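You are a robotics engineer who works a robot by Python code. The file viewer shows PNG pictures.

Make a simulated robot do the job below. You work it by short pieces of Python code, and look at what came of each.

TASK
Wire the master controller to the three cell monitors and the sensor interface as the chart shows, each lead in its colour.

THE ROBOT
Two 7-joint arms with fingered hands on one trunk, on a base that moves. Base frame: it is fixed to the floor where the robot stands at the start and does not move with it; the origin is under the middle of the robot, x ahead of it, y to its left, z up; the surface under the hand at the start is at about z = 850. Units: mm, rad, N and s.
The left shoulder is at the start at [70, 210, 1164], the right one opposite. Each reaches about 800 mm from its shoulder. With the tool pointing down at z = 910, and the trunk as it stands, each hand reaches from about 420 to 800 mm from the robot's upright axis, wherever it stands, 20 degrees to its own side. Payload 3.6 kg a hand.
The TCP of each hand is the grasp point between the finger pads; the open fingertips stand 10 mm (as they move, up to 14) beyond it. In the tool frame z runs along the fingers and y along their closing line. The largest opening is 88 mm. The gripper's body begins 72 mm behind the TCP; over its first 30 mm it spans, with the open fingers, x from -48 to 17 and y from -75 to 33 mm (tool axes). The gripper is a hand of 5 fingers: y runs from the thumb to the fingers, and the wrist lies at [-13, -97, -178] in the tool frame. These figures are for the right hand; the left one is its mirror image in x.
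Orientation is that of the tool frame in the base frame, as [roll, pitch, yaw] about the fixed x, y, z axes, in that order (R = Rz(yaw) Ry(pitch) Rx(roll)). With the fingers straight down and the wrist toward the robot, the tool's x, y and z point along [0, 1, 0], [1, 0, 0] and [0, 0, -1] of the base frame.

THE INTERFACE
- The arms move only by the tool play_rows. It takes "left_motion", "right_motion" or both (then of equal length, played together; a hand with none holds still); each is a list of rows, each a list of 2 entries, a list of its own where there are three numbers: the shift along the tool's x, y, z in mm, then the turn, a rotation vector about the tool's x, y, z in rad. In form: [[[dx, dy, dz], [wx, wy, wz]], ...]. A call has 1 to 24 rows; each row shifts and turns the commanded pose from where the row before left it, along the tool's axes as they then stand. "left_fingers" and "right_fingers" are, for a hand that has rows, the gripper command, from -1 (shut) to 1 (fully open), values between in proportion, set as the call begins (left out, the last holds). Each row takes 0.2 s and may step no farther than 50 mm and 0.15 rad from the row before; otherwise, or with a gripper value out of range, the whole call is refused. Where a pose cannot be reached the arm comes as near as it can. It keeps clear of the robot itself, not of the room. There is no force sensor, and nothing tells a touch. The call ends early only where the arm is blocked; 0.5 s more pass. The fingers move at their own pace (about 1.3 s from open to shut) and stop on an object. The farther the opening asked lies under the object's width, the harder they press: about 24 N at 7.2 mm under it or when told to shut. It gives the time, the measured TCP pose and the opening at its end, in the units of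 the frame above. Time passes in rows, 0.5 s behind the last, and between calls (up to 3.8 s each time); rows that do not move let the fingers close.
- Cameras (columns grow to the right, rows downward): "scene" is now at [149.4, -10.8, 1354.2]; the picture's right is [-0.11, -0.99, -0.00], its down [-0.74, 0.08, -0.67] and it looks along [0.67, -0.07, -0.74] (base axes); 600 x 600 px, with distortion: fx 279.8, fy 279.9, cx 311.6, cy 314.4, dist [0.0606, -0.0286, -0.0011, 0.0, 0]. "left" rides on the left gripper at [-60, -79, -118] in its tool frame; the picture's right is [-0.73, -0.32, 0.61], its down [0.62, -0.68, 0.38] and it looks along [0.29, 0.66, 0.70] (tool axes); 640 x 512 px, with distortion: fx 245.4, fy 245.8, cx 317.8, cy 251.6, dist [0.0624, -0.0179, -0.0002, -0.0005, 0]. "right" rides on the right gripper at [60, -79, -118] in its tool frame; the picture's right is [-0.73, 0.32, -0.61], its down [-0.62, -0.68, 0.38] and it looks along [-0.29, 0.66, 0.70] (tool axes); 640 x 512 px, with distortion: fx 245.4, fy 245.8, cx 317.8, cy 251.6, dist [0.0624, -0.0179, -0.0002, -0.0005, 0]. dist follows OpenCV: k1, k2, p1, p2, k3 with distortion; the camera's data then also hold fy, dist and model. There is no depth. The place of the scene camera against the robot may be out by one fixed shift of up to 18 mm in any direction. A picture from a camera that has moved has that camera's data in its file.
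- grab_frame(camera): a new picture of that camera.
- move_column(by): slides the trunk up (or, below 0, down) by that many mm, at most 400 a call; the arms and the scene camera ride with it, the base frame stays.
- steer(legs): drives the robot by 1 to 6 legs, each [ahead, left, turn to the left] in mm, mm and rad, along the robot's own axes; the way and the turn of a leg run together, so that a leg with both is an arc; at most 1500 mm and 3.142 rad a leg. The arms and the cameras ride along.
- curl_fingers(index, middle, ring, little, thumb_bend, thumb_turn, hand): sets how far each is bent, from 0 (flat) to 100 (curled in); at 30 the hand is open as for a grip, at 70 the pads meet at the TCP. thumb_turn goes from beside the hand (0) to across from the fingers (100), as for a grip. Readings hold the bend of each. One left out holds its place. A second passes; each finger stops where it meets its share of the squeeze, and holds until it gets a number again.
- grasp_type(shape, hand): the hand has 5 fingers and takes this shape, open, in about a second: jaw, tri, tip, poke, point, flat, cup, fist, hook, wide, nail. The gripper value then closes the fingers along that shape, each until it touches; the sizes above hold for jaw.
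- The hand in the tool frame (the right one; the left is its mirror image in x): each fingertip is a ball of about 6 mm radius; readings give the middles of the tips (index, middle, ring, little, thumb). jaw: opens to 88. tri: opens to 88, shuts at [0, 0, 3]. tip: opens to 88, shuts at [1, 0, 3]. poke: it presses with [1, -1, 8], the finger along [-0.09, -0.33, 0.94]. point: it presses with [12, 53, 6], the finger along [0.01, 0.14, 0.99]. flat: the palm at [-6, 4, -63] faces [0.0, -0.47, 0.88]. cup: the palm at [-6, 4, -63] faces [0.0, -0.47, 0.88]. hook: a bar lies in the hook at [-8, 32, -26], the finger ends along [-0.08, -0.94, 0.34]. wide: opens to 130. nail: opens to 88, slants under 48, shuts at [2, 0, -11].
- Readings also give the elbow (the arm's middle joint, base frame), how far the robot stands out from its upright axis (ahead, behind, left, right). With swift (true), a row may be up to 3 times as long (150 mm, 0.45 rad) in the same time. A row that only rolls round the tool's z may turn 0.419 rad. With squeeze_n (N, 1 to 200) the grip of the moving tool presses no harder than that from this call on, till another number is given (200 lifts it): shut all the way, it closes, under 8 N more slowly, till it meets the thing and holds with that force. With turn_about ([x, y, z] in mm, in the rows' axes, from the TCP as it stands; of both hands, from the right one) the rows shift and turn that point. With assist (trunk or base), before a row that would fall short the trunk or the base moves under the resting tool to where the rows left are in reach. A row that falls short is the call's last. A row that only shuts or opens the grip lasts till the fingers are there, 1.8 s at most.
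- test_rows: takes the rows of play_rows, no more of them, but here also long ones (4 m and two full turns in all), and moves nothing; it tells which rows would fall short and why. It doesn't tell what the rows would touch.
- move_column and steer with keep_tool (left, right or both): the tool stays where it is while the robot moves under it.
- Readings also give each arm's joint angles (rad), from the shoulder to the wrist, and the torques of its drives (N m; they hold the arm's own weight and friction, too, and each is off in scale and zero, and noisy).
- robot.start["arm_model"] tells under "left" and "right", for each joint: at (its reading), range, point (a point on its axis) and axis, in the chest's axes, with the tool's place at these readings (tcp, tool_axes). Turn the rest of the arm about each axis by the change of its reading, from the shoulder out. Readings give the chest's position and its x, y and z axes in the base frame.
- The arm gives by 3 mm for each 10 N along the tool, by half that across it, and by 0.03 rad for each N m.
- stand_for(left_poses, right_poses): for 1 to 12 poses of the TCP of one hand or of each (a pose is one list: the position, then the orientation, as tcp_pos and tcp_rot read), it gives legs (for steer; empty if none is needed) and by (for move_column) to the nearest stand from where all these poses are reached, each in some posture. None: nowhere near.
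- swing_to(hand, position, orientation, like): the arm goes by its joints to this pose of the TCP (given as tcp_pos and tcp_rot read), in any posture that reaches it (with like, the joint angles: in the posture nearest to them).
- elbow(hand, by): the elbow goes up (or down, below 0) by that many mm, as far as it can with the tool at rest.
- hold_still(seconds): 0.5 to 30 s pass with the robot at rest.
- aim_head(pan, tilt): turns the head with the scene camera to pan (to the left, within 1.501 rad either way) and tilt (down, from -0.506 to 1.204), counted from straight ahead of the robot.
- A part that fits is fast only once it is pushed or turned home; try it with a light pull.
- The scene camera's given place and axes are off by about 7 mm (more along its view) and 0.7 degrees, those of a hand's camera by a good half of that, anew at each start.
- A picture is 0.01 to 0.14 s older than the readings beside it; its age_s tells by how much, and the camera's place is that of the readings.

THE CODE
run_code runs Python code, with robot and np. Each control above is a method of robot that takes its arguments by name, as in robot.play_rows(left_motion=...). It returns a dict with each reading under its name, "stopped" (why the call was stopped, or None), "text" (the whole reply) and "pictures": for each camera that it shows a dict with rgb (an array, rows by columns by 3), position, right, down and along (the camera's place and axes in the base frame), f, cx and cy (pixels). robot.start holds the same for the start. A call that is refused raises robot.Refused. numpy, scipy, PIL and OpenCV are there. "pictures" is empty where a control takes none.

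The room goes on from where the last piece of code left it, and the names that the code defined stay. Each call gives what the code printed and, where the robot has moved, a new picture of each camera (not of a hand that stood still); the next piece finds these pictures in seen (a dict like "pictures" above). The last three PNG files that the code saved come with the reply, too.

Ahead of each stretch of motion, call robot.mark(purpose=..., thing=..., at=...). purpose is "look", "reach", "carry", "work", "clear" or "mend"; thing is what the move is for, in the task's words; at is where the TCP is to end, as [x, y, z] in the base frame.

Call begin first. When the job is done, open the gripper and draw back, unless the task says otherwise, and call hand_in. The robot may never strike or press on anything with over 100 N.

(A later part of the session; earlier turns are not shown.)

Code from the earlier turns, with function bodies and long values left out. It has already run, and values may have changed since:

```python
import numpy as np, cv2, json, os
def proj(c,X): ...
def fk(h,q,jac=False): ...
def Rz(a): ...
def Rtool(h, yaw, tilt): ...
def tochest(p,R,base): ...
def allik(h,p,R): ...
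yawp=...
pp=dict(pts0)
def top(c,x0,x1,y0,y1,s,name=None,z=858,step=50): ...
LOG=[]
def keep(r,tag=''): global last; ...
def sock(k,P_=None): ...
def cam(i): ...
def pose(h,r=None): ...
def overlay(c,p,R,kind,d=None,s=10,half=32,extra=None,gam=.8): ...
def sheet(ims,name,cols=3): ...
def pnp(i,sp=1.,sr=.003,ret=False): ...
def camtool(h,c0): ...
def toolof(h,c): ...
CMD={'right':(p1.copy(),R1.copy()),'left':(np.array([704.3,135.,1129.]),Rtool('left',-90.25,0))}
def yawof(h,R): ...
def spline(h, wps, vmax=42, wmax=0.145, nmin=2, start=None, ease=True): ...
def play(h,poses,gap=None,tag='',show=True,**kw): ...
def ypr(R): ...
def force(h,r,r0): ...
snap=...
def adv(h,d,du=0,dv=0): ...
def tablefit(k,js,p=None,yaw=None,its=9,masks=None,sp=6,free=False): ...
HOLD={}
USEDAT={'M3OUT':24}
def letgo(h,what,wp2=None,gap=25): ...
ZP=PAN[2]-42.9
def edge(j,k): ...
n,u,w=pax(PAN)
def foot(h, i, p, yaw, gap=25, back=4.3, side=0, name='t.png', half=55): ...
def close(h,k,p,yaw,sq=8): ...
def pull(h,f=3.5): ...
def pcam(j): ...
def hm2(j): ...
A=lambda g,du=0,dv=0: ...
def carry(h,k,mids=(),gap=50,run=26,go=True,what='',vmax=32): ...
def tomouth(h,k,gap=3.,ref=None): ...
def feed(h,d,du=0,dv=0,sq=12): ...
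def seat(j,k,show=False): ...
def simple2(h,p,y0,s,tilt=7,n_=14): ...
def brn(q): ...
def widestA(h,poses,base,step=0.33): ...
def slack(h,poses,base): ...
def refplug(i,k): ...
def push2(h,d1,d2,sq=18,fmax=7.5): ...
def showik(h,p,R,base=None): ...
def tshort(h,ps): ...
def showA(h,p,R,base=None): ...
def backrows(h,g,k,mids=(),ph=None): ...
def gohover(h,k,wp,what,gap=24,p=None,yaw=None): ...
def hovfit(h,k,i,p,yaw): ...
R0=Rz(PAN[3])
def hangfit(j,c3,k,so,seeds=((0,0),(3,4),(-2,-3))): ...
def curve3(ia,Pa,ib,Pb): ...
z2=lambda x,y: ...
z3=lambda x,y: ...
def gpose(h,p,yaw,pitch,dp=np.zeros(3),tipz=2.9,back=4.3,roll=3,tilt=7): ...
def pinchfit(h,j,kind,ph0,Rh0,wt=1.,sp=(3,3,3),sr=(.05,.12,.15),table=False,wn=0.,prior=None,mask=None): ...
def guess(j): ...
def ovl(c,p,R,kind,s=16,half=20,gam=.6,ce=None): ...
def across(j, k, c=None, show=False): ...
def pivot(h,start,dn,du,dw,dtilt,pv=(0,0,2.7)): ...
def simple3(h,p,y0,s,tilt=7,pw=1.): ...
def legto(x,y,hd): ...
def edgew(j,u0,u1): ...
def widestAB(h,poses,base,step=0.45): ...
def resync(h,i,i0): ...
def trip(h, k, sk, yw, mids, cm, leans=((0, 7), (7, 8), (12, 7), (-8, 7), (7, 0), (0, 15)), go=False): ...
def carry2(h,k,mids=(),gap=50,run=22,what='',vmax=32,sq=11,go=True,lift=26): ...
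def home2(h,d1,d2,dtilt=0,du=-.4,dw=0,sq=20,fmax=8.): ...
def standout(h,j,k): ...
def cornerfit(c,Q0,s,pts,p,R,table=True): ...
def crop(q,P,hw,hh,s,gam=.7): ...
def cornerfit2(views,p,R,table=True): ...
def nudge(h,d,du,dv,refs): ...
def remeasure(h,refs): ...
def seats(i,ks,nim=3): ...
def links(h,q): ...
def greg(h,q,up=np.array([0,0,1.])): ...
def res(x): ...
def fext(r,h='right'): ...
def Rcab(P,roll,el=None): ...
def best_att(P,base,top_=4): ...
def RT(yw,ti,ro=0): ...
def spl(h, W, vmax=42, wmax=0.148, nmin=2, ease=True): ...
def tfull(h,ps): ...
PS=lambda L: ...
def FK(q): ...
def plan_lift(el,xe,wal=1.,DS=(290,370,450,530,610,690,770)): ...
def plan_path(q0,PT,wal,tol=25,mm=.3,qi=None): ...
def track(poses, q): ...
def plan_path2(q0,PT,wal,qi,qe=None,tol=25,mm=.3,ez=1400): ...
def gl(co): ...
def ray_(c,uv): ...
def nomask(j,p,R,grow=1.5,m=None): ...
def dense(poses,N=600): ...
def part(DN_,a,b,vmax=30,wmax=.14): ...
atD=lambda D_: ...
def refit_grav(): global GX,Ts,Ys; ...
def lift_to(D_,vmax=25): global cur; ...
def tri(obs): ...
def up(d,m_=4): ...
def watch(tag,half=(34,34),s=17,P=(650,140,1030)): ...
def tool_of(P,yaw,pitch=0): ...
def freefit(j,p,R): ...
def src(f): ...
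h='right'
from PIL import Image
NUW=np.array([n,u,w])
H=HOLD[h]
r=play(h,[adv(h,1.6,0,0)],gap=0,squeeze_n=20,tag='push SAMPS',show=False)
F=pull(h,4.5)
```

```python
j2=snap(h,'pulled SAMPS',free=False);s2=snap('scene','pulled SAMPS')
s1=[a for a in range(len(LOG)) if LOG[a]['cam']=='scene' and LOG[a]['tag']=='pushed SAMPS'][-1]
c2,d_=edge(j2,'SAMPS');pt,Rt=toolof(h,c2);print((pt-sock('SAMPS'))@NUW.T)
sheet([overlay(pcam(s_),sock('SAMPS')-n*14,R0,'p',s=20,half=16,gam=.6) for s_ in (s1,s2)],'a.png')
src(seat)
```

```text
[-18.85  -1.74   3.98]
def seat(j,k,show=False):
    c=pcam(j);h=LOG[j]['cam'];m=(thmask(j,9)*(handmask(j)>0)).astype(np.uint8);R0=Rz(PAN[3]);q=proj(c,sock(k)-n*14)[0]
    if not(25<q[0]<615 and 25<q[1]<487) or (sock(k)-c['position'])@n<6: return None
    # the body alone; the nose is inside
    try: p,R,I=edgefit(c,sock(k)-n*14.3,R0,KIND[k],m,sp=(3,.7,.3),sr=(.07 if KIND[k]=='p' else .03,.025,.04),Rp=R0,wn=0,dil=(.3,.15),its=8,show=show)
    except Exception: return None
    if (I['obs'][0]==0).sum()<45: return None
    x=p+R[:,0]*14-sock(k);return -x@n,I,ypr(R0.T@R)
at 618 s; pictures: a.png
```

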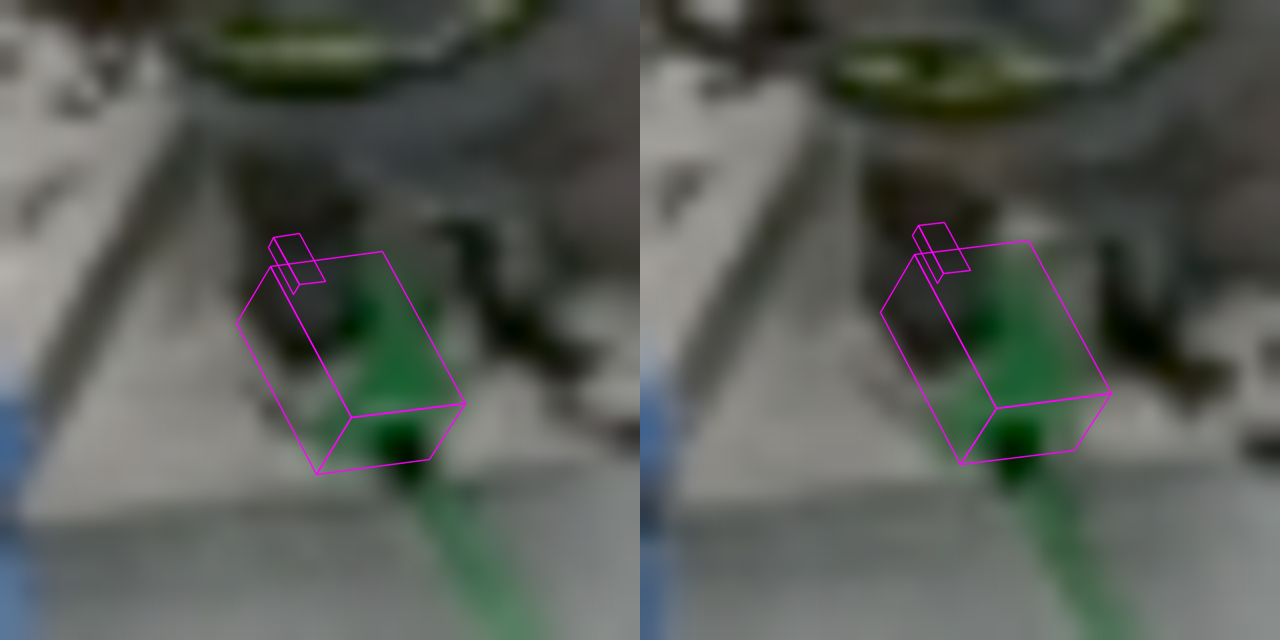

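```python
c=pcam(s2)
def unproj(c,q,z):
    from scipy.optimize import least_squares as ls
    return np.r_[ls(lambda x:proj(c,np.r_[x,z])[0]-q,[500,0]).x,z]
p0=unproj(c,np.array([335,404.5]),ZP);print(p0)
p,R,V=tablefit('g2',(s2,),p=p0,yaw=80);print(p,ypr(R))
sheet([overlay(c,p,R,'p',s=14,half=22,gam=.7)],'a.png')
top(c,340,800,-480,80,2,'b.png')
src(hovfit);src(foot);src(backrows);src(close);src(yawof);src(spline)
```

```text
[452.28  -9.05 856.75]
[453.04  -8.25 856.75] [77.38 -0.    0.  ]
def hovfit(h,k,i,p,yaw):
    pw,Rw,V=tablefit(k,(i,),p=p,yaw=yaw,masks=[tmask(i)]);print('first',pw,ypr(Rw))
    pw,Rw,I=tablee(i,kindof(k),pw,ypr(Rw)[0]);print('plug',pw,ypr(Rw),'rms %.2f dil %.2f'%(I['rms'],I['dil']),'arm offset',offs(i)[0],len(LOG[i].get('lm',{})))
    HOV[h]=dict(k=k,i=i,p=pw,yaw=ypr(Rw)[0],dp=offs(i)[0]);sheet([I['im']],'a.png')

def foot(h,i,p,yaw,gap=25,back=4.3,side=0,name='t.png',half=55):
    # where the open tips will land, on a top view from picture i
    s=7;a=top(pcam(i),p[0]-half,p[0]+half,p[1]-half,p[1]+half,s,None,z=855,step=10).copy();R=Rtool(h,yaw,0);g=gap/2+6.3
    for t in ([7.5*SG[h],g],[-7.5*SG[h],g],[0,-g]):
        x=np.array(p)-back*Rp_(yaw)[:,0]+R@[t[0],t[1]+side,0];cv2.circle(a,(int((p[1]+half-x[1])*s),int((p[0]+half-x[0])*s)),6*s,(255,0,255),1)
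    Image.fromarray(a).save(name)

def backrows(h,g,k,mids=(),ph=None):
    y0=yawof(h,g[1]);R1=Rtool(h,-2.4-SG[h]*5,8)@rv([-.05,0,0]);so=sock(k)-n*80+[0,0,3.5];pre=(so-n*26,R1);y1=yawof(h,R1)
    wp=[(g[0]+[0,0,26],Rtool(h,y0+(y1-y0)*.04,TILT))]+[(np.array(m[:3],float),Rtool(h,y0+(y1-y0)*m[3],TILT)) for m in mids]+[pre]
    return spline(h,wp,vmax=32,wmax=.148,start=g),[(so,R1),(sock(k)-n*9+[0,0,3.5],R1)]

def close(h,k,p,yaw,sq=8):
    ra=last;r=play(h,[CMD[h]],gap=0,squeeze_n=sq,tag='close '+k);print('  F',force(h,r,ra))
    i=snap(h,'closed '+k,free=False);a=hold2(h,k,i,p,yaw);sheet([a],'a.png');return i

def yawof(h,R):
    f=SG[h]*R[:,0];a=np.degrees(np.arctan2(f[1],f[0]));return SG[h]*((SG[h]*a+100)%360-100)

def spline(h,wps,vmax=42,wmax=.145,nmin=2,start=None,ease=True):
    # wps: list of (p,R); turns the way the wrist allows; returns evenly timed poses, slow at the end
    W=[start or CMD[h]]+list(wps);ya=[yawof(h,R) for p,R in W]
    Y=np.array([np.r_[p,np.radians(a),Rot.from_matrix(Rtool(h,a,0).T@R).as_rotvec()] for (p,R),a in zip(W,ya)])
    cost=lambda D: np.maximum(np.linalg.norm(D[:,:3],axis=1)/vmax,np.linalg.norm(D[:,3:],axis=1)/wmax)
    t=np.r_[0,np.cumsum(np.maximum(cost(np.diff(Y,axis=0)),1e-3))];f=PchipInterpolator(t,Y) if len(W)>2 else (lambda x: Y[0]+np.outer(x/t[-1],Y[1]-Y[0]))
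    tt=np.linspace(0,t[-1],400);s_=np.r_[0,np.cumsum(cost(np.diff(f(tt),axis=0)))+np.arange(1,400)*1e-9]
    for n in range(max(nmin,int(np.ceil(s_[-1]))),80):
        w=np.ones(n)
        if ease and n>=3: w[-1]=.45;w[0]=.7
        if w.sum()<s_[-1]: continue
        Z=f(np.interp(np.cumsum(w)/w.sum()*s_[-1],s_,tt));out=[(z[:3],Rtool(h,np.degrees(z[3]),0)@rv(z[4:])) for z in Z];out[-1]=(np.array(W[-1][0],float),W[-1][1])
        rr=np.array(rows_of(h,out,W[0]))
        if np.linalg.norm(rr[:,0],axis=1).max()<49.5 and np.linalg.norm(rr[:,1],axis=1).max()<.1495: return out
at 618 s; pictures: a.png, b.png
```

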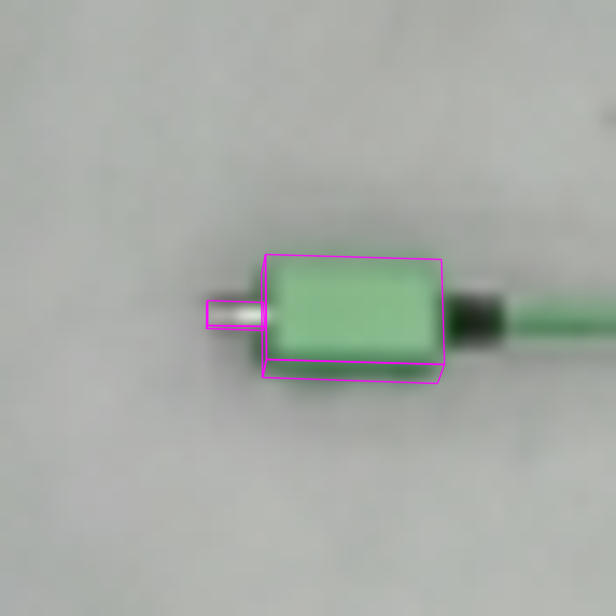

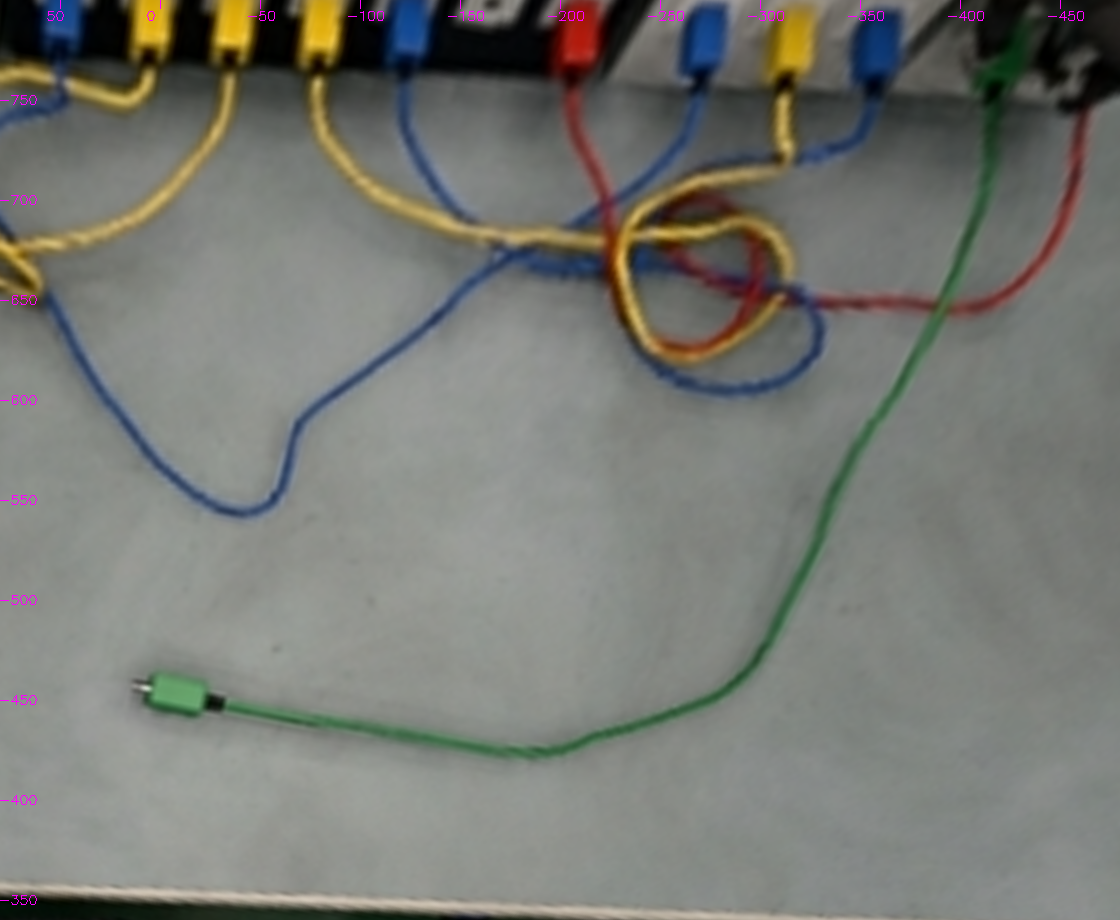

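```python
pp['g2']=p.copy();yawp['g2']=ypr(R)[0]
cp,cR=CMD[h]
wp2=[(np.array([668,-392,946.]),Rtool(h,26,7))]
ps=spline(h,[(cp-n*12+w*24,cR)]+wp2,vmax=32);g=gpose(h,pp['g2'],80,0);hov=(g[0]+[0,0,24],Rtool(h,80,7))
ps2=spline(h,[(np.array([540,-220,935.]),Rtool(h,55,7)),hov],vmax=42,wmax=.148,start=ps[-1])
print(len(ps),len(ps2),tshort(h,ps+ps2+[g]))
b,e2=backrows(h,g,'AMPS',[(540,-70,905,.45)]);print(len(b),tshort(h,ps[1::2]+ps2[1::2]+[hov,g]+b[1::2]+e2))
```

```text
6 12 right hand would fall short: row 12, 13, 14, 16, 19 (row 12: joint 3, 5 at its end (1 is at the shoulder); short by 38.0 mm and 0.087 rad; another posture of the arm reaches the last pose; with assist the robot looks for a place from which the rows are in reac
12 right hand would fall short: row 6, 7, 8, 9, 10, 11, 12, 13 (row 6: joint 3, 5 at its end (1 is at the shoulder); short by 31.0 mm and 0.07 rad; another posture of the arm reaches the last pose; with assist the robot looks for a place from which the rows are i
at 618 s; pictures: scene
```

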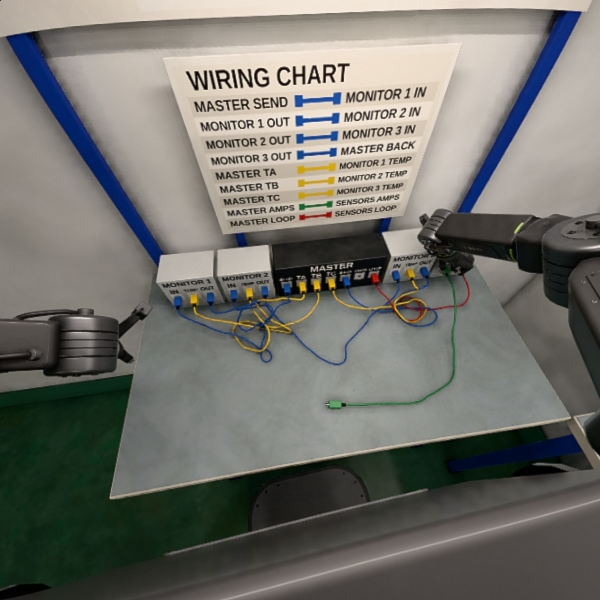

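```python
def feas(p,R,base=(158.8,87,0,1321),hh='right'):
    o=allik(hh,*tochest(p,R,base))
    if o is None: return 'far'
    Q,Es,mg,slack=o;m=mg.min(1);out=[]
    for nm,sel in (('A',Q[:,5]<0),('B',Q[:,5]>0)):
        for nm2,sel2 in (('q3-',Q[:,2]<-.8),('q3+',Q[:,2]>=-.8)):
            s_=sel&sel2&(m>0)
            if s_.any():
                k=np.where(s_)[0][m[s_].argmax()];out.append('%s %s m%.2f q%s'%(nm,nm2,m[k],np.round(Q[k],1).tolist()))
    return ' | '.join(out)
for P_,yw,ti,ro in (((668,-392,946),5,7,0),((668,-392,946),26,7,0),((600,-300,940),10,7,0),((600,-300,940),40,7,0),((540,-220,935),20,7,0),((540,-220,935),55,7,0),((490,-100,910),40,7,0),((490,-100,910),70,7,0),((452,-13,860),60,7,-3),((452,-13,860),80,7,-3),((540,-70,905),40,7,0),((660,-146,904),-3,7,0),((750,-150,904),-3,7,0)):
    print(P_,yw,feas(P_,RT(yw,ti,ro)))
```

```text
(668, -392, 946) 5 A q3- m0.27 q[1.6, 1.0, -2.3, 1.5, 0.9, -1.1, 2.4] | A q3+ m0.25 q[1.6, -0.2, 2.3, 1.5, -1.9, -0.2, 0.4] | B q3- m0.27 q[1.6, 1.0, -2.3, 1.5, -2.2, 1.1, -0.8] | B q3+ m0.25 q[1.6, -0.2, 2.3, 1.5, 1.3, 0.2, -2.7]
(668, -392, 946) 26 A q3- m0.42 q[1.4, 1.2, -2.1, 1.6, 0.7, -1.0, 2.1] | A q3+ m0.27 q[1.6, -0.1, 2.3, 1.6, -0.8, -0.4, -1.0] | B q3- m0.42 q[1.4, 1.2, -2.1, 1.6, -2.4, 1.0, -1.1] | B q3+ m0.27 q[1.6, -0.1, 2.3, 1.6, 2.4, 0.4, 2.2]
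(600, -300, 940) 10 A q3- m0.10 q[1.7, 1.0, -2.4, 1.9, 0.8, -1.3, 2.7] | A q3+ m0.06 q[0.2, -0.3, 0.6, 1.9, -0.8, -1.3, 0.7] | B q3- m0.10 q[1.7, 1.0, -2.4, 1.9, -2.3, 1.3, -0.5] | B q3+ m0.06 q[0.2, -0.3, 0.6, 1.9, 2.4, 1.3, -2.4]
(600, -300, 940) 40 A q3- m0.32 q[1.5, 1.2, -2.2, 2.0, 0.4, -1.1, 2.2] | A q3+ m0.16 q[0.3, 1.2, -0.8, 2.0, 0.4, -1.3, 1.8] | B q3- m0.17 q[1.6, 1.2, -2.3, 2.0, -2.7, 1.1, -0.9] | B q3+ m0.08 q[0.3, 1.2, -0.8, 2.0, -2.8, 1.3, -1.3]
(540, -220, 935) 20 A q3+ m0.02 q[-0.1, -0.4, 0.3, 2.2, -0.7, -1.4, 0.8] | B q3+ m0.02 q[-0.1, -0.4, 0.3, 2.2, 2.5, 1.4, -2.4]
(540, -220, 935) 55 A q3- m0.23 q[1.4, 1.2, -2.3, 2.3, 0.2, -1.2, 2.2] | A q3+ m0.14 q[0.0, 1.2, -0.7, 2.3, 0.2, -1.3, 1.7]
(490, -100, 910) 40 A q3+ m0.14 q[-0.5, -0.3, -0.1, 2.3, -0.7, -1.3, 0.9] | B q3+ m0.14 q[-0.5, -0.3, -0.1, 2.3, 2.4, 1.3, -2.3]
(490, -100, 910) 70 A q3- m0.03 q[-0.1, 0.9, -0.8, 2.3, -0.1, -1.4, 1.5] | A q3+ m0.17 q[-0.5, 0.2, -0.2, 2.3, -0.2, -1.2, 0.7]
(452, -13, 860) 60 A q3+ m0.34 q[-0.6, -0.1, -0.4, 2.1, -0.8, -1.1, 1.0] | B q3+ m0.34 q[-0.6, -0.1, -0.4, 2.1, 2.3, 1.1, -2.1]
(452, -13, 860) 80 A q3- m0.20 q[-0.3, 0.5, -0.8, 2.2, -0.5, -1.2, 1.3] | A q3+ m0.33 q[-0.5, 0.3, -0.6, 2.2, -0.5, -1.1, 1.0] | B q3- m0.20 q[-0.3, 0.5, -0.8, 2.2, 2.7, 1.2, -1.9] | B q3+ m0.22 q[-0.5, 0.3, -0.6, 2.2, 2.6, 1.1, -2.1]
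(540, -70, 905) 40 A q3+ m0.10 q[-0.3, -0.3, -0.2, 2.1, -0.8, -1.3, 0.9] | B q3- m0.01 q[1.6, 0.3, -2.5, 2.1, -2.4, 1.4, -0.0] | B q3+ m0.10 q[-0.3, -0.3, -0.2, 2.1, 2.4, 1.3, -2.2]
(660, -146, 904) -3 A q3- m0.04 q[1.5, 0.4, -2.4, 1.5, 1.3, -1.4, 3.0] | B q3- m0.11 q[1.6, 0.3, -2.5, 1.5, -1.8, 1.3, -0.2]
(750, -150, 904) -3 A q3- m0.15 q[1.5, 0.2, -2.4, 1.0, 1.4, -1.3, 2.6] | A q3+ m0.02 q[0.7, -0.4, 0.5, 1.0, -1.2, -1.4, 1.6] | B q3- m0.15 q[1.5, 0.2, -2.4, 1.0, -1.7, 1.3, -0.5] | B q3+ m0.02 q[0.7, -0.4, 0.5, 1.0, 1.9, 1.4, -1.6]
at 618 s; pictures: none, as the robot has not moved
```

```python
def mgn(p,R,base,br='A',fam=lambda Q:(Q[:,2]<-1.6)&(Q[:,0]>.6)):
    o=allik('right',*tochest(p,R,base))
    if o is None: return -9,None
    Q,Es,mg,slack=o;m=mg.min(1);s_=((Q[:,5]<0) if br=='A' else (Q[:,5]>0))&fam(Q)
    if not s_.any(): return -9,None
    k=np.where(s_)[0][m[s_].argmax()];return m[k],Q[k]
path=[((452,-13,860),80,7,-3),((452,-13,886),78,7,0),((540,-70,905),55,7,0),((610,-120,905),25,7,0),((660,-146,904),-3,7,0),((750,-150,904),-3,7,-3)]
for cz in (1321,1380,1440):
  for bx,by in ((158,87),(158,190),(158,260),(100,87),(100,190),(50,87),(50,190),(0,87)):
    print(cz,bx,by,'A',[round(float(mgn(P_,RT(yw,ti,ro),(bx,by,0,cz))[0]),2) for P_,yw,ti,ro in path],'B',[round(float(mgn(P_,RT(yw,ti,ro),(bx,by,0,cz),'B')[0]),2) for P_,yw,ti,ro in path])
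print(sorted(set(round(L['r']['chest position'][2],-1) for L in LOG if 'r' in L)))
```

```text
1321 158 87 A [-0.1, -0.11, 0.02, 0.06, 0.05, 0.12] B [-0.1, -0.11, 0.02, 0.1, 0.11, 0.12]
1321 158 190 A [0.19, 0.17, 0.13, 0.14, 0.15, 0.19] B [0.07, -0.06, -0.05, 0.14, 0.15, 0.19]
1321 158 260 A [0.31, 0.22, 0.33, 0.23, 0.19, 0.25] B [0.15, 0.02, -0.15, 0.23, 0.19, 0.25]
1321 100 87 A [0.03, 0.04, 0.13, 0.17, 0.14, -9.0] B [-0.09, -0.03, 0.13, 0.17, 0.14, -9.0]
1321 100 190 A [0.29, 0.25, 0.24, 0.21, 0.19, -9.0] B [-0.09, -0.23, 0.07, 0.21, 0.19, -9.0]
1321 50 87 A [0.16, 0.17, 0.21, 0.22, 0.16, -9.0] B [-0.06, 0.03, 0.21, 0.22, 0.16, -9.0]
1321 50 190 A [0.37, 0.34, 0.32, 0.29, 0.23, -9.0] B [-0.22, -0.19, 0.17, 0.29, 0.23, -9.0]
1321 0 87 A [0.28, 0.29, 0.31, 0.28, -9.0, -9.0] B [-0.01, 0.09, 0.31, 0.28, -9.0, -9.0]
1380 158 87 A [0.01, -0.02, 0.05, 0.09, 0.07, 0.18] B [0.01, -0.07, 0.05, 0.13, 0.15, 0.18]
1380 158 190 A [0.25, 0.24, 0.19, 0.19, 0.19, 0.26] B [0.13, 0.02, -0.11, 0.19, 0.21, 0.26]
1380 158 260 A [0.44, 0.43, 0.38, 0.31, 0.27, 0.35] B [0.23, 0.1, -0.25, 0.24, 0.27, 0.35]
1380 100 87 A [0.15, 0.1, 0.17, 0.2, 0.19, -9.0] B [-0.07, -0.09, 0.15, 0.2, 0.19, -9.0]
1380 100 190 A [0.37, 0.34, 0.31, 0.29, 0.25, -9.0] B [0.0, -0.13, -0.01, 0.29, 0.25, -9.0]
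1380 50 87 A [0.25, 0.22, 0.27, 0.27, 0.22, -9.0] B [-0.11, -0.04, 0.22, 0.27, 0.22, -9.0]
1380 50 190 A [0.47, 0.42, 0.4, 0.36, 0.32, -9.0] B [-0.11, -0.25, 0.1, 0.36, 0.32, -9.0]
1380 0 87 A [0.36, 0.35, 0.36, 0.35, -9.0, -9.0] B [-0.07, 0.01, 0.3, 0.35, -9.0, -9.0]
1440 158 87 A [0.13, 0.1, 0.12, 0.14, 0.15, -9.0] B [0.03, -0.05, 0.04, 0.19, 0.21, -9.0]
1440 158 190 A [0.32, 0.32, 0.27, 0.26, 0.25, -9.0] B [0.18, 0.09, -0.14, 0.25, 0.29, -9.0]
1440 158 260 A [0.47, 0.49, 0.46, 0.38, 0.37, -9.0] B [0.3, 0.18, -0.21, 0.21, 0.37, -9.0]
1440 100 87 A [0.26, 0.22, 0.24, 0.27, 0.26, -9.0] B [-0.03, -0.12, 0.11, 0.27, 0.26, -9.0]
1440 100 190 A [0.45, 0.44, 0.38, 0.37, 0.36, -9.0] B [0.09, -0.04, -0.05, 0.35, 0.36, -9.0]
1440 50 87 A [0.38, 0.33, 0.35, 0.36, -9.0, -9.0] B [-0.08, -0.09, 0.17, 0.36, -9.0, -9.0]
1440 50 190 A [0.57, 0.53, 0.48, 0.45, -9.0, -9.0] B [-0.0, -0.15, 0.05, 0.44, -9.0, -9.0]
1440 0 87 A [0.5, 0.44, 0.45, 0.36, -9.0, -9.0] B [-0.11, -0.04, 0.26, 0.36, -9.0, -9.0]
[1160.0, 1310.0, 1320.0, 1330.0]
at 618 s; pictures: none, as the robot has not moved
```

```python
wp2=[(np.array([660,-392,950.]),Rtool(h,20,7))]
i=letgo(h,'green plug in SENSORS AMPS',wp2=wp2,gap=22)
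seats(i,('SAMPS','SLOOP','M3OUT','M3T'))
jl=snap('left','park');Image.fromarray(LOG[jl]['c']['rgb']).resize((1280,1024),Image.LANCZOS).save('b.png')
```

```text
SAMPS 0.64 [-3.  -0.1 -0.8] rms 0.24
SLOOP 0.23 [-1.2 -0.3  1.2] rms 0.27
M3OUT -0.44 [-1.  -0.3 -6.2] rms 0.34
M3T 0.62 [-2.2 -0.7  1.9] rms 0.23
at 620 s; pictures: scene, right, a.png, b.png
```

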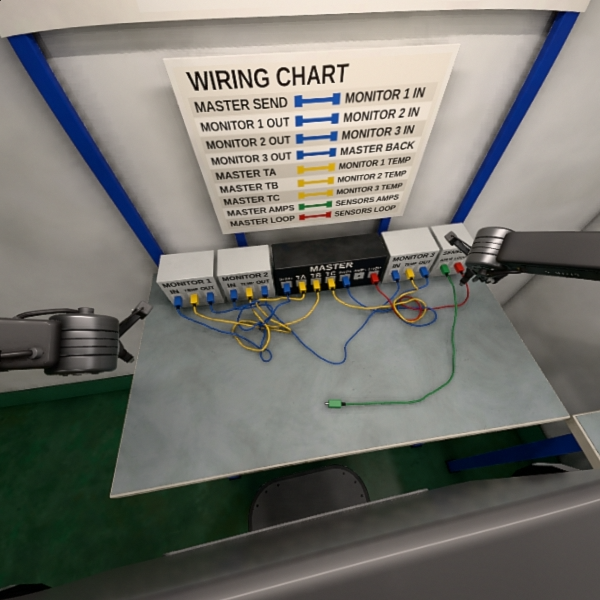

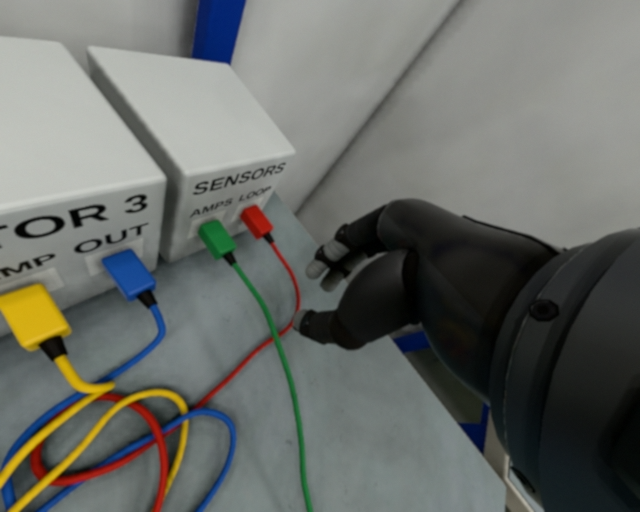

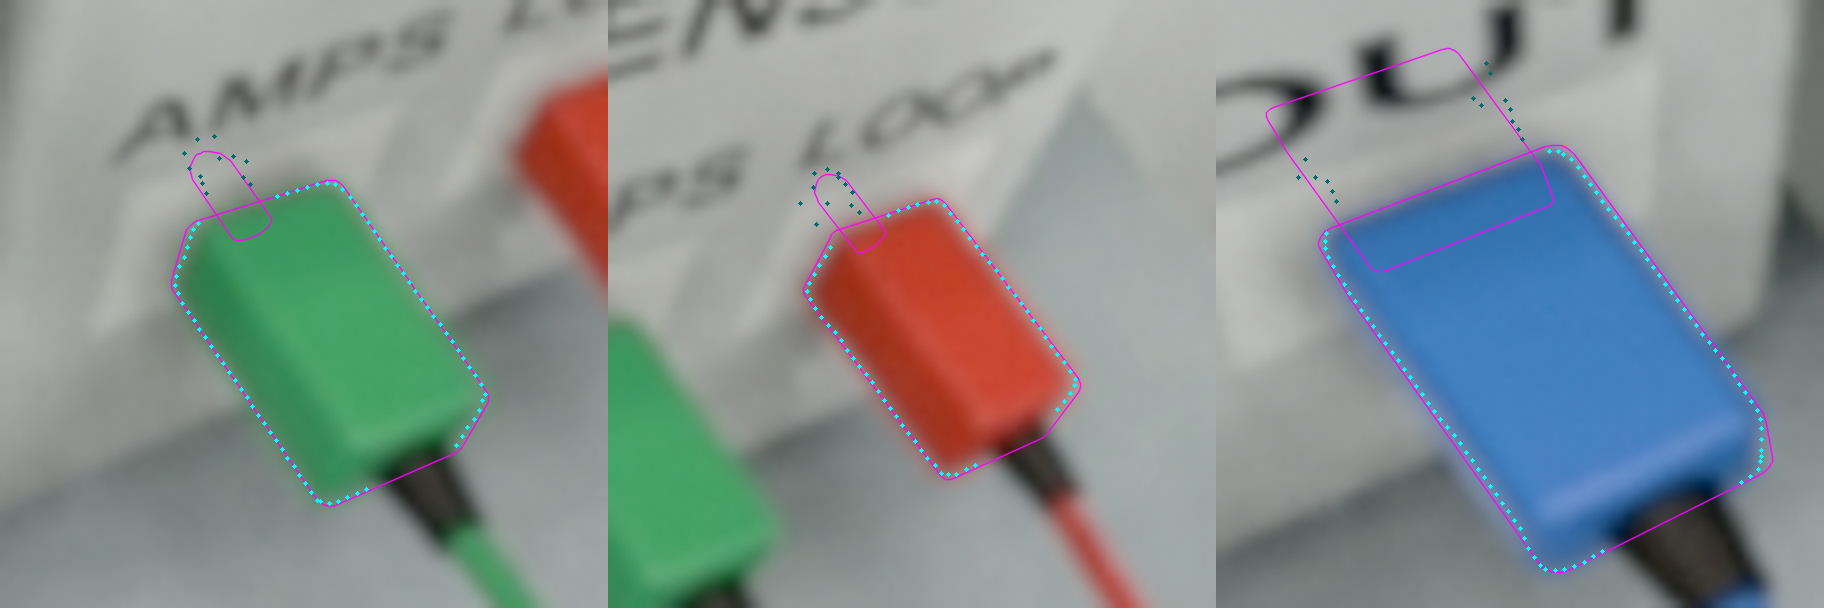

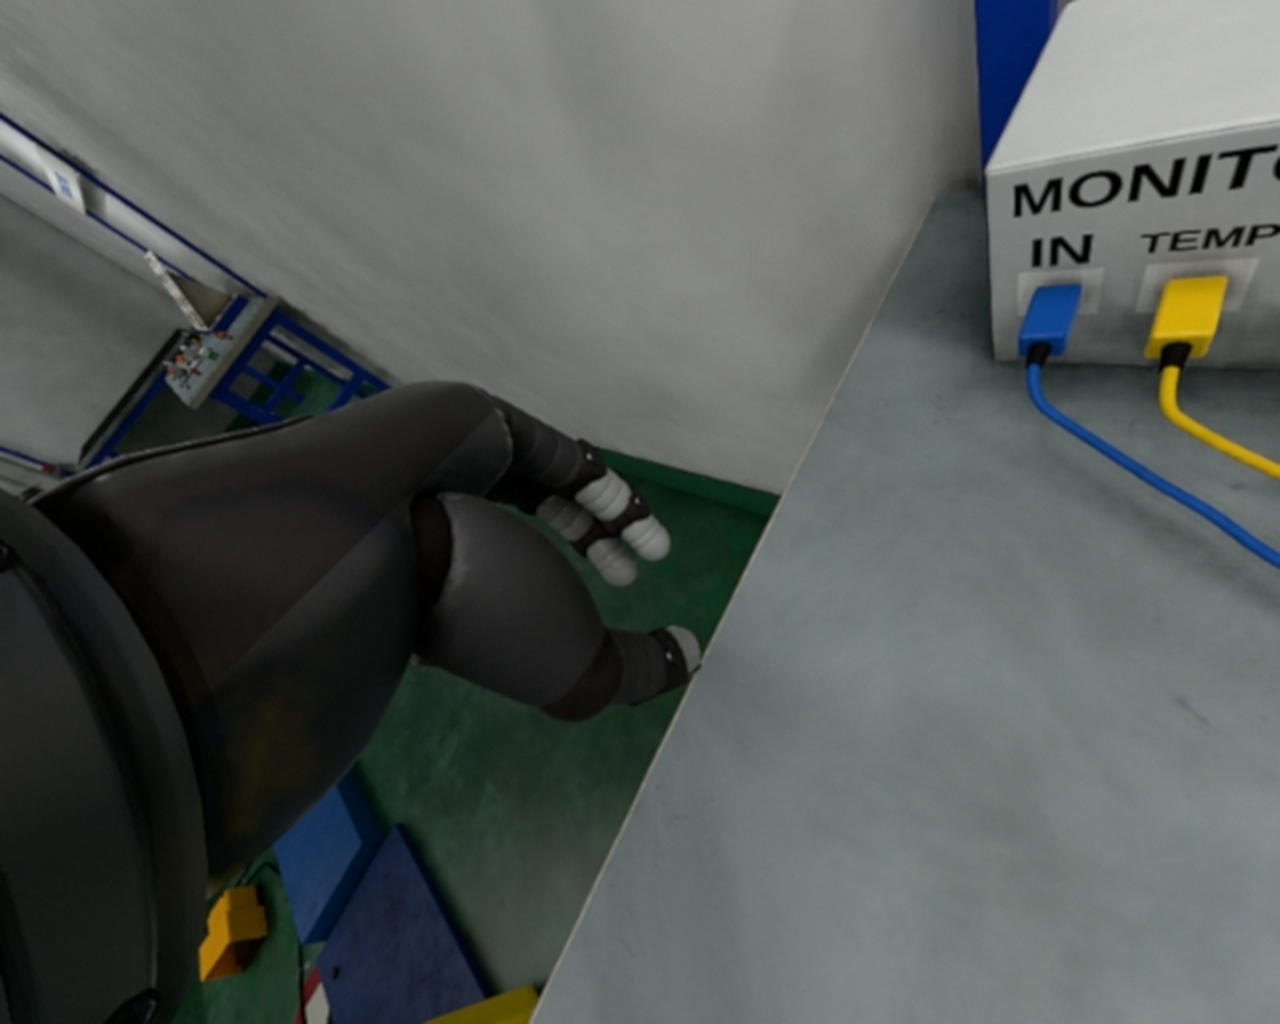

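```python
seats(jl,('M1IN','M1T'))
base=(158,240,0,1321)
q0=np.array(last['right_joint angles']);print(q0,pose(h)[0])
def toworld(p,base): return Rz(base[2])@p+[base[0],base[1],base[3]]
def sim(qa,qb,base):
    for t in np.linspace(0,1,11):
        p,R,ps=fk('right',qa+(qb-qa)*t);P=toworld(p,base);camp=toworld(p+R@[60,-79,-118],base)
        print('%.1f'%t,'tcp',np.round(P),'z',np.round(R[:,2],2),'cam',np.round(camp),'wrist',np.round(toworld(ps[5],base)),'elbow',np.round(toworld(ps[3],base)))
for P_,yw in (((460,-25,950),78),):
    m,qb=mgn(P_,RT(yw,7,0),base);print(m,qb)
    sim(q0,qb,base)
for P_,yw in (((560,-200,1000),20),((520,-140,1000),25)):
    m,qa=mgn(P_,RT(yw,7,0),base,'B');print(m,qa)
    sim(qa,qb,base)
```

```text
M1IN 0.60 [ 4.8 -0.2  2.5] rms 0.31
M1T 0.01 [ 3.  -0.7 -1.2] rms 0.24
[ 1.47  1.16 -2.08  1.61 -2.4   1.1  -0.99] [ 661.5 -389.7  951.3]
0.023015085423009563 [ 1.33  1.43 -2.34  2.49 -0.1  -1.06  1.96]
0.0 tcp [ 661. -236.  955.] z [ 0.12  0.04 -0.99] cam [ 676. -146. 1079.] wrist [ 595. -156. 1130.] elbow [ 368. -242. 1294.]
0.1 tcp [ 643. -160.  929.] z [ 0.25  0.41 -0.88] cam [ 660. -135. 1080.] wrist [ 573. -144. 1119.] elbow [ 360. -245. 1292.]
0.2 tcp [625. -92. 926.] z [ 0.43  0.62 -0.66] cam [ 638. -135. 1073.] wrist [ 550. -131. 1110.] elbow [ 352. -249. 1290.]
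0.3 tcp [611. -39. 937.] z [ 0.63  0.64 -0.44] cam [ 607. -138. 1055.] wrist [ 527. -119. 1103.] elbow [ 343. -253. 1289.]
0.4 tcp [601.  -4. 954.] z [ 0.81  0.49 -0.33] cam [ 564. -133. 1031.] wrist [ 502. -107. 1099.] elbow [ 335. -256. 1288.]
0.5 tcp [592.  13. 969.] z [ 0.89  0.26 -0.37] cam [ 514. -113. 1010.] wrist [ 478.  -95. 1097.] elbow [ 327. -259. 1287.]
0.6 tcp [582.  17. 977.] z [ 0.85  0.05 -0.53] cam [ 464.  -79. 1003.] wrist [ 453.  -83. 1098.] elbow [ 318. -262. 1286.]
0.7 tcp [565.  12. 976.] z [ 0.68 -0.07 -0.73] cam [ 424.  -38. 1011.] wrist [ 428.  -71. 1101.] elbow [ 309. -264. 1286.]
0.8 tcp [541.   2. 970.] z [ 0.44 -0.08 -0.89] cam [ 400.    0. 1032.] wrist [ 404.  -60. 1106.] elbow [ 301. -267. 1286.]
0.9 tcp [506. -11. 959.] z [ 0.21  0.01 -0.98] cam [ 392.   26. 1056.] wrist [ 381.  -49. 1114.] elbow [ 292. -269. 1286.]
1.0 tcp [460. -25. 950.] z [ 0.03  0.12 -0.99] cam [ 392.   36. 1075.] wrist [ 358.  -38. 1125.] elbow [ 283. -271. 1286.]
0.09585059462380086 [ 1.89  1.43 -2.45  2.13 -2.51  1.32 -0.89]
0.0 tcp [ 560. -200. 1000.] z [ 0.11  0.04 -0.99] cam [ 576. -110. 1124.] wrist [ 495. -121. 1175.] elbow [ 290. -271. 1320.]
0.1 tcp [ 541. -124.  971.] z [ 0.19  0.42 -0.89] cam [ 567. -100. 1121.] wrist [ 483. -111. 1165.] elbow [ 290. -271. 1316.]
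0.2 tcp [525. -55. 967.] z [ 0.33  0.65 -0.68] cam [ 555. -101. 1111.] wrist [ 470. -102. 1156.] elbow [ 290. -271. 1313.]
0.3 tcp [515.   1. 978.] z [ 0.52  0.71 -0.48] cam [ 533. -103. 1091.] wrist [ 457.  -93. 1148.] elbow [ 289. -271. 1310.]
0.4 tcp [515.  37. 996.] z [ 0.71  0.59 -0.38] cam [ 500.  -99. 1066.] wrist [ 443.  -84. 1142.] elbow [ 289. -271. 1306.]
0.5 tcp [ 520.   55. 1010.] z [ 0.82  0.39 -0.42] cam [ 459.  -82. 1045.] wrist [ 429.  -76. 1136.] elbow [ 289. -271. 1303.]
0.6 tcp [ 525.   57. 1015.] z [ 0.8   0.19 -0.57] cam [ 419.  -53. 1037.] wrist [ 415.  -68. 1131.] elbow [ 288. -271. 1300.]
0.7 tcp [ 526.   46. 1009.] z [ 0.65  0.06 -0.75] cam [ 390.  -18. 1043.] wrist [ 401.  -60. 1128.] elbow [ 287. -271. 1296.]
0.8 tcp [518.  27. 994.] z [ 0.43  0.02 -0.9 ] cam [ 378.   14. 1057.] wrist [ 387.  -52. 1126.] elbow [ 286. -271. 1293.]
0.9 tcp [497.   3. 972.] z [ 0.21  0.06 -0.98] cam [ 382.   33. 1070.] wrist [ 372.  -45. 1125.] elbow [ 284. -271. 1290.]
1.0 tcp [460. -25. 950.] z [ 0.03  0.12 -0.99] cam [ 392.   36. 1075.] wrist [ 358.  -38. 1125.] elbow [ 283. -271. 1286.]
-0.02010126139827717 [ 1.89  1.41 -2.53  2.35 -2.61  1.43 -0.75]
0.0 tcp [ 520. -140. 1000.] z [ 0.11  0.05 -0.99] cam [ 528.  -49. 1124.] wrist [ 448.  -67. 1175.] elbow [ 295. -270. 1320.]
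0.1 tcp [490. -74. 971.] z [ 0.11  0.42 -0.9 ] cam [ 521.  -46. 1120.] wrist [ 440.  -64. 1168.] elbow [ 295. -270. 1316.]
0.2 tcp [465. -10. 967.] z [ 0.21  0.67 -0.71] cam [ 511.  -52. 1108.] wrist [ 432.  -61. 1161.] elbow [ 294. -270. 1313.]
0.3 tcp [452.  42. 981.] z [ 0.39  0.76 -0.52] cam [ 492.  -60. 1089.] wrist [ 423.  -58. 1155.] elbow [ 293. -270. 1309.]
0.4 tcp [ 454.   77. 1000.] z [ 0.59  0.68 -0.43] cam [ 463.  -61. 1067.] wrist [ 414.  -55. 1149.] elbow [ 292. -270. 1305.]
0.5 tcp [ 466.   94. 1017.] z [ 0.72  0.5  -0.47] cam [ 426.  -51. 1051.] wrist [ 405.  -52. 1144.] elbow [ 291. -270. 1302.]
0.6 tcp [ 483.   93. 1024.] z [ 0.73  0.31 -0.61] cam [ 391.  -28. 1046.] wrist [ 396.  -49. 1139.] elbow [ 290. -270. 1299.]
0.7 tcp [ 497.   77. 1018.] z [ 0.61  0.16 -0.78] cam [ 368.    0. 1053.] wrist [ 386.  -46. 1135.] elbow [ 288. -270. 1296.]
0.8 tcp [ 501.   50. 1001.] z [ 0.41  0.09 -0.91] cam [ 364.   26. 1066.] wrist [ 377.  -43. 1131.] elbow [ 287. -270. 1292.]
0.9 tcp [490.  15. 976.] z [ 0.2   0.09 -0.98] cam [ 375.   39. 1076.] wrist [ 368.  -41. 1128.] elbow [ 285. -271. 1289.]
1.0 tcp [460. -25. 950.] z [ 0.03  0.12 -0.99] cam [ 392.   36. 1075.] wrist [ 358.  -38. 1125.] elbow [ 283. -271. 1286.]
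at 620 s; pictures: a.png
```

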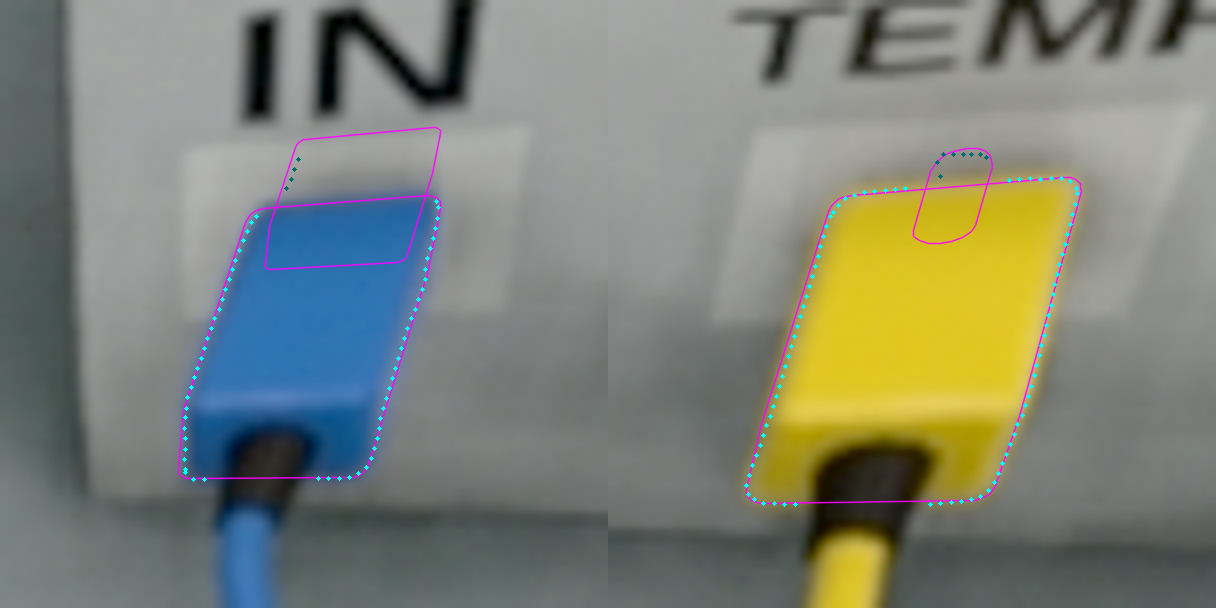

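```python
for k in ('M1IN','M1T','M1OUT','M2IN','M2T','M2OUT','SEND','TA','TB'):
    o=[]
    for j in range(USEDAT[k]+1,len(LOG)):
        L=LOG[j]
        if L['cam']=='scene': continue
        cpos=(np.array(cam(j)['position'])-sock(k))@NUW.T
        if np.linalg.norm(cpos)>330: continue
        if not (L['tag'].startswith(('clear','so ','hover','park','free','lift','look'))): continue
        try: s_=seat(j,k)
        except Exception: s_=None
        if s_ and s_[1]['rms']<.45: o.append('%d%s %.2f y%.1f p%.1f cam%s'%(j,L['cam'][0],s_[0],s_[2][0],s_[2][1],np.round(cpos,-1).astype(int).tolist()))
    print(k,USEDAT[k]);print('   '+'\n   '.join(o))
```

```text
M1IN 160
   162r -0.62 y0.4 p-0.5 cam[-100, -80, 170]
   166r -0.40 y0.7 p-0.4 cam[-20, -40, 130]
   177r -0.41 y0.8 p-0.8 cam[-100, -50, 170]
   311l 0.60 y4.8 p-0.2 cam[-210, 50, 220]
M1T 175
   177r 0.34 y-0.8 p-0.9 cam[-100, -90, 170]
   311l 0.01 y3.0 p-0.7 cam[-210, 10, 220]
M1OUT 125
   127l -0.44 y1.3 p-0.5 cam[-80, 90, 160]
   158r -0.63 y0.6 p-0.6 cam[-30, -170, 130]
   162r -0.71 y0.8 p-0.5 cam[-100, -160, 170]
   166r -0.43 y0.5 p-0.7 cam[-20, -120, 130]
   177r 0.23 y2.0 p-1.0 cam[-100, -130, 170]
M2IN 105
   107l -0.49 y1.8 p-0.4 cam[-80, 90, 160]
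   111l -0.37 y1.8 p-0.3 cam[-40, 20, 120]
   122l -0.40 y2.2 p-1.4 cam[-50, 20, 120]
   127l -0.34 y2.8 p-0.8 cam[-80, 30, 160]
   132l -0.58 y0.9 p0.3 cam[-40, 260, 120]
   145l -0.50 y1.0 p0.6 cam[-30, 260, 120]
   158r -0.91 y0.6 p-0.7 cam[-30, -230, 130]
   166r -0.35 y0.8 p-0.5 cam[-20, -180, 130]
   177r -0.62 y0.6 p-0.6 cam[-100, -190, 170]
   179r -0.27 y0.8 p-0.6 cam[-200, -190, 90]
M2T 95
   97l 0.30 y3.6 p-0.4 cam[-70, 90, 160]
   102l 0.11 y3.2 p-0.3 cam[-40, 40, 120]
   107l 0.24 y3.3 p-0.8 cam[-80, 50, 160]
   132l 0.73 y0.6 p0.4 cam[-40, 220, 120]
   145l 0.81 y0.8 p0.6 cam[-30, 220, 120]
   150l 0.88 y1.4 p0.8 cam[-20, 250, 160]
   158r 0.89 y0.1 p-0.1 cam[-30, -270, 130]
   166r 1.34 y-0.3 p0.3 cam[-20, -220, 130]
   189r 0.46 y2.0 p-0.5 cam[-20, 10, 120]
   198r 0.28 y2.2 p-0.3 cam[-100, 10, 180]
M2OUT 64
   66l -0.43 y1.7 p-0.4 cam[-80, 90, 160]
   69l -0.62 y1.0 p0.5 cam[-40, 220, 120]
   89l -0.42 y1.2 p-0.0 cam[-30, 40, 120]
   97l -0.37 y1.5 p-0.6 cam[-70, 50, 160]
   102l -0.30 y0.8 p1.0 cam[-40, 0, 120]
   107l -0.26 y1.2 p-0.2 cam[-80, 10, 160]
   132l -0.63 y0.6 p-0.2 cam[-40, 180, 120]
   145l -0.68 y0.7 p-0.1 cam[-30, 180, 120]
   150l -0.70 y0.9 p0.4 cam[-20, 210, 160]
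   166r -0.92 y-0.1 p0.2 cam[-20, -260, 130]
   189r 0.00 y1.0 p-0.2 cam[-20, -30, 120]
   198r -0.22 y-0.3 p-0.5 cam[-100, -30, 180]
SEND 196
   198r -0.54 y-0.1 p-0.3 cam[-100, -90, 180]
TA 148
   150l 0.93 y-0.5 p0.2 cam[-20, 110, 160]
   189r 0.79 y-2.3 p1.0 cam[-20, -130, 120]
   198r 0.80 y0.7 p-0.9 cam[-100, -130, 180]
   224r 0.62 y2.6 p0.7 cam[-30, -10, 130]
   231r 0.64 y2.4 p-0.7 cam[-100, 0, 170]
TB 83
   85l 0.90 y-1.3 p-1.0 cam[-80, 80, 160]
   132l 0.73 y-2.8 p1.1 cam[-40, 40, 120]
   141l 1.73 y-0.1 p0.7 cam[-180, 60, 100]
   145l 0.82 y-1.9 p-0.1 cam[-30, 40, 120]
   150l 0.97 y-1.1 p-0.2 cam[-20, 70, 160]
   189r 1.13 y-2.2 p1.1 cam[-20, -170, 120]
   198r 0.38 y-1.1 p-0.2 cam[-100, -170, 180]
   215r 0.53 y-2.0 p2.9 cam[-40, -10, 130]
   220r 0.73 y-1.7 p-0.8 cam[-110, 10, 170]
   224r 0.69 y-1.8 p2.1 cam[-30, -50, 130]
   231r 0.71 y-3.1 p-0.5 cam[-100, -40, 170]
at 620 s; pictures: none, as the robot has not moved
```

```python
CMD['left']=pose('left');print(CMD['left'][0],yawof('left',CMD['left'][1]),last['left_joint angles'],last['left_fingertips'])
ct=camtool('left',LOG[jl]['c'])
def viewat(hh,P_,R_,ks):
    c=dict(ct if hh=='left' else camtool('right',LOG[i]['c']));c['position']=P_+R_@np.array(c['position'])
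    for a in ('right','down','along'): c[a]=R_@np.array(c[a])
    print('cam',np.round(c['position']),{k:np.round(proj(c,sock(k)-n*14)[0]).astype(int).tolist() for k in ks})
for P_,yw in (((675,205,950),-20),((675,195,950),-30),((680,180,950),-35),((690,170,950),-45)):
    R_=Rtool('left',yw,7);viewat('left',np.array(P_,float),R_,('M1IN','M1T','M1OUT','M2IN','M2T','M2OUT','SEND'))
    print(tshort('left',spline('left',[(np.array(P_,float),R_)])))
```

```text
[ 585.1  380.2 1004.9] -35.21356517044097 [1.929, 0.899, -2.552, 2.251, 0.742, -1.347, 2.574] [[-6.6, 17.1, 4.5], [7.1, 16.5, 3.9], [21.0, -6.6, -46.3], [30.7, -7.4, -51.6], [0.3, -18.0, 3.0]]
cam [ 690.  118. 1069.] {'M1IN': [334, 178], 'M1T': [358, 189], 'M1OUT': [388, 203], 'M2IN': [453, 231], 'M2T': [518, 259], 'M2OUT': [616, 302], 'SEND': [766, 387]}
OK
cam [ 674.  107. 1069.] {'M1IN': [307, 190], 'M1T': [331, 196], 'M1OUT': [360, 204], 'M2IN': [420, 219], 'M2T': [477, 233], 'M2OUT': [560, 254], 'SEND': [754, 306]}
OK
cam [ 672.   92. 1069.] {'M1IN': [287, 199], 'M1T': [309, 204], 'M1OUT': [336, 209], 'M2IN': [390, 219], 'M2T': [440, 229], 'M2OUT': [509, 242], 'SEND': [677, 273]}
OK
cam [ 667.   85. 1069.] {'M1IN': [260, 224], 'M1T': [283, 225], 'M1OUT': [309, 227], 'M2IN': [360, 230], 'M2T': [405, 232], 'M2OUT': [465, 236], 'SEND': [602, 243]}
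OK
at 620 s; pictures: scene
```

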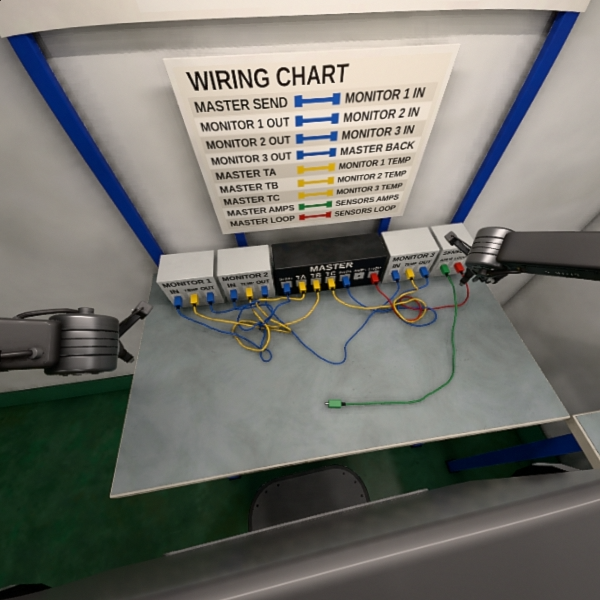

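```python
P_=np.array([700,218,946.]);R_=Rtool('left',-24,7);viewat('left',P_,R_,('M1IN','M1T','M1OUT','M2IN','M2T','M2OUT','SEND'))
ps=spline('left',[(P_,R_)],vmax=40);t=tshort('left',ps);print(len(ps),t)
if t=='OK':
    robot.mark(purpose='look',thing='plugs of Monitors 1 and 2 after the bundle was tugged',at=[700,218,946])
    play('left',ps,tag='look left')
    jl=snap('left','look left');print(pnp(jl,.5,.0012))
    ims=[]
    for k in ('M1IN','M1T','M1OUT','M2IN','M2T','M2OUT'):
        s_=seat(jl,k,True)
        if s_: print(k,'%.2f'%s_[0],np.round(s_[2],1),'rms %.2f'%s_[1]['rms']);ims.append(s_[1]['im'])
    sheet(ims[:3],'a.png');sheet(ims[3:],'b.png')
```

```text
cam [ 709.  130. 1065.] {'M1IN': [317, 202], 'M1T': [342, 213], 'M1OUT': [374, 228], 'M2IN': [442, 260], 'M2T': [513, 292], 'M2OUT': [621, 342], 'SEND': [692, 396]}
7 OK
t 622.4 stop None | read-cmd [-1.2 -1.1 -0.5] [ 0.06  0.05 -0.04] gap 21.3 
  q [1.559, 0.26, -2.232, 1.524, 1.087, -1.386, 2.67] tau [13.95, -0.03, 3.38, -0.45, -0.36, -0.3, 0.15] 
  tips [[-6.6, 17.1, 4.5], [7.1, 16.5, 3.9], [0.3, -18.0, 3.0]] chest [160.1, 86.2, 1322.5]
(array([-0.81,  0.66, -0.16,  1.12,  0.13, -0.3 ]), np.float64(0.17), 11)
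M1IN 0.23 [ 1.6  0.6 -0.4] rms 0.24
M1T 0.33 [2.3 0.2 0. ] rms 0.32
M1OUT -0.15 [2.7 0.4 0. ] rms 0.23
M2IN -0.54 [ 1.8 -0.4  0.5] rms 0.26
M2T 0.16 [ 2.1 -0.4  3.1] rms 0.26
at 622 s; pictures: scene, left, a.png, b.png
```

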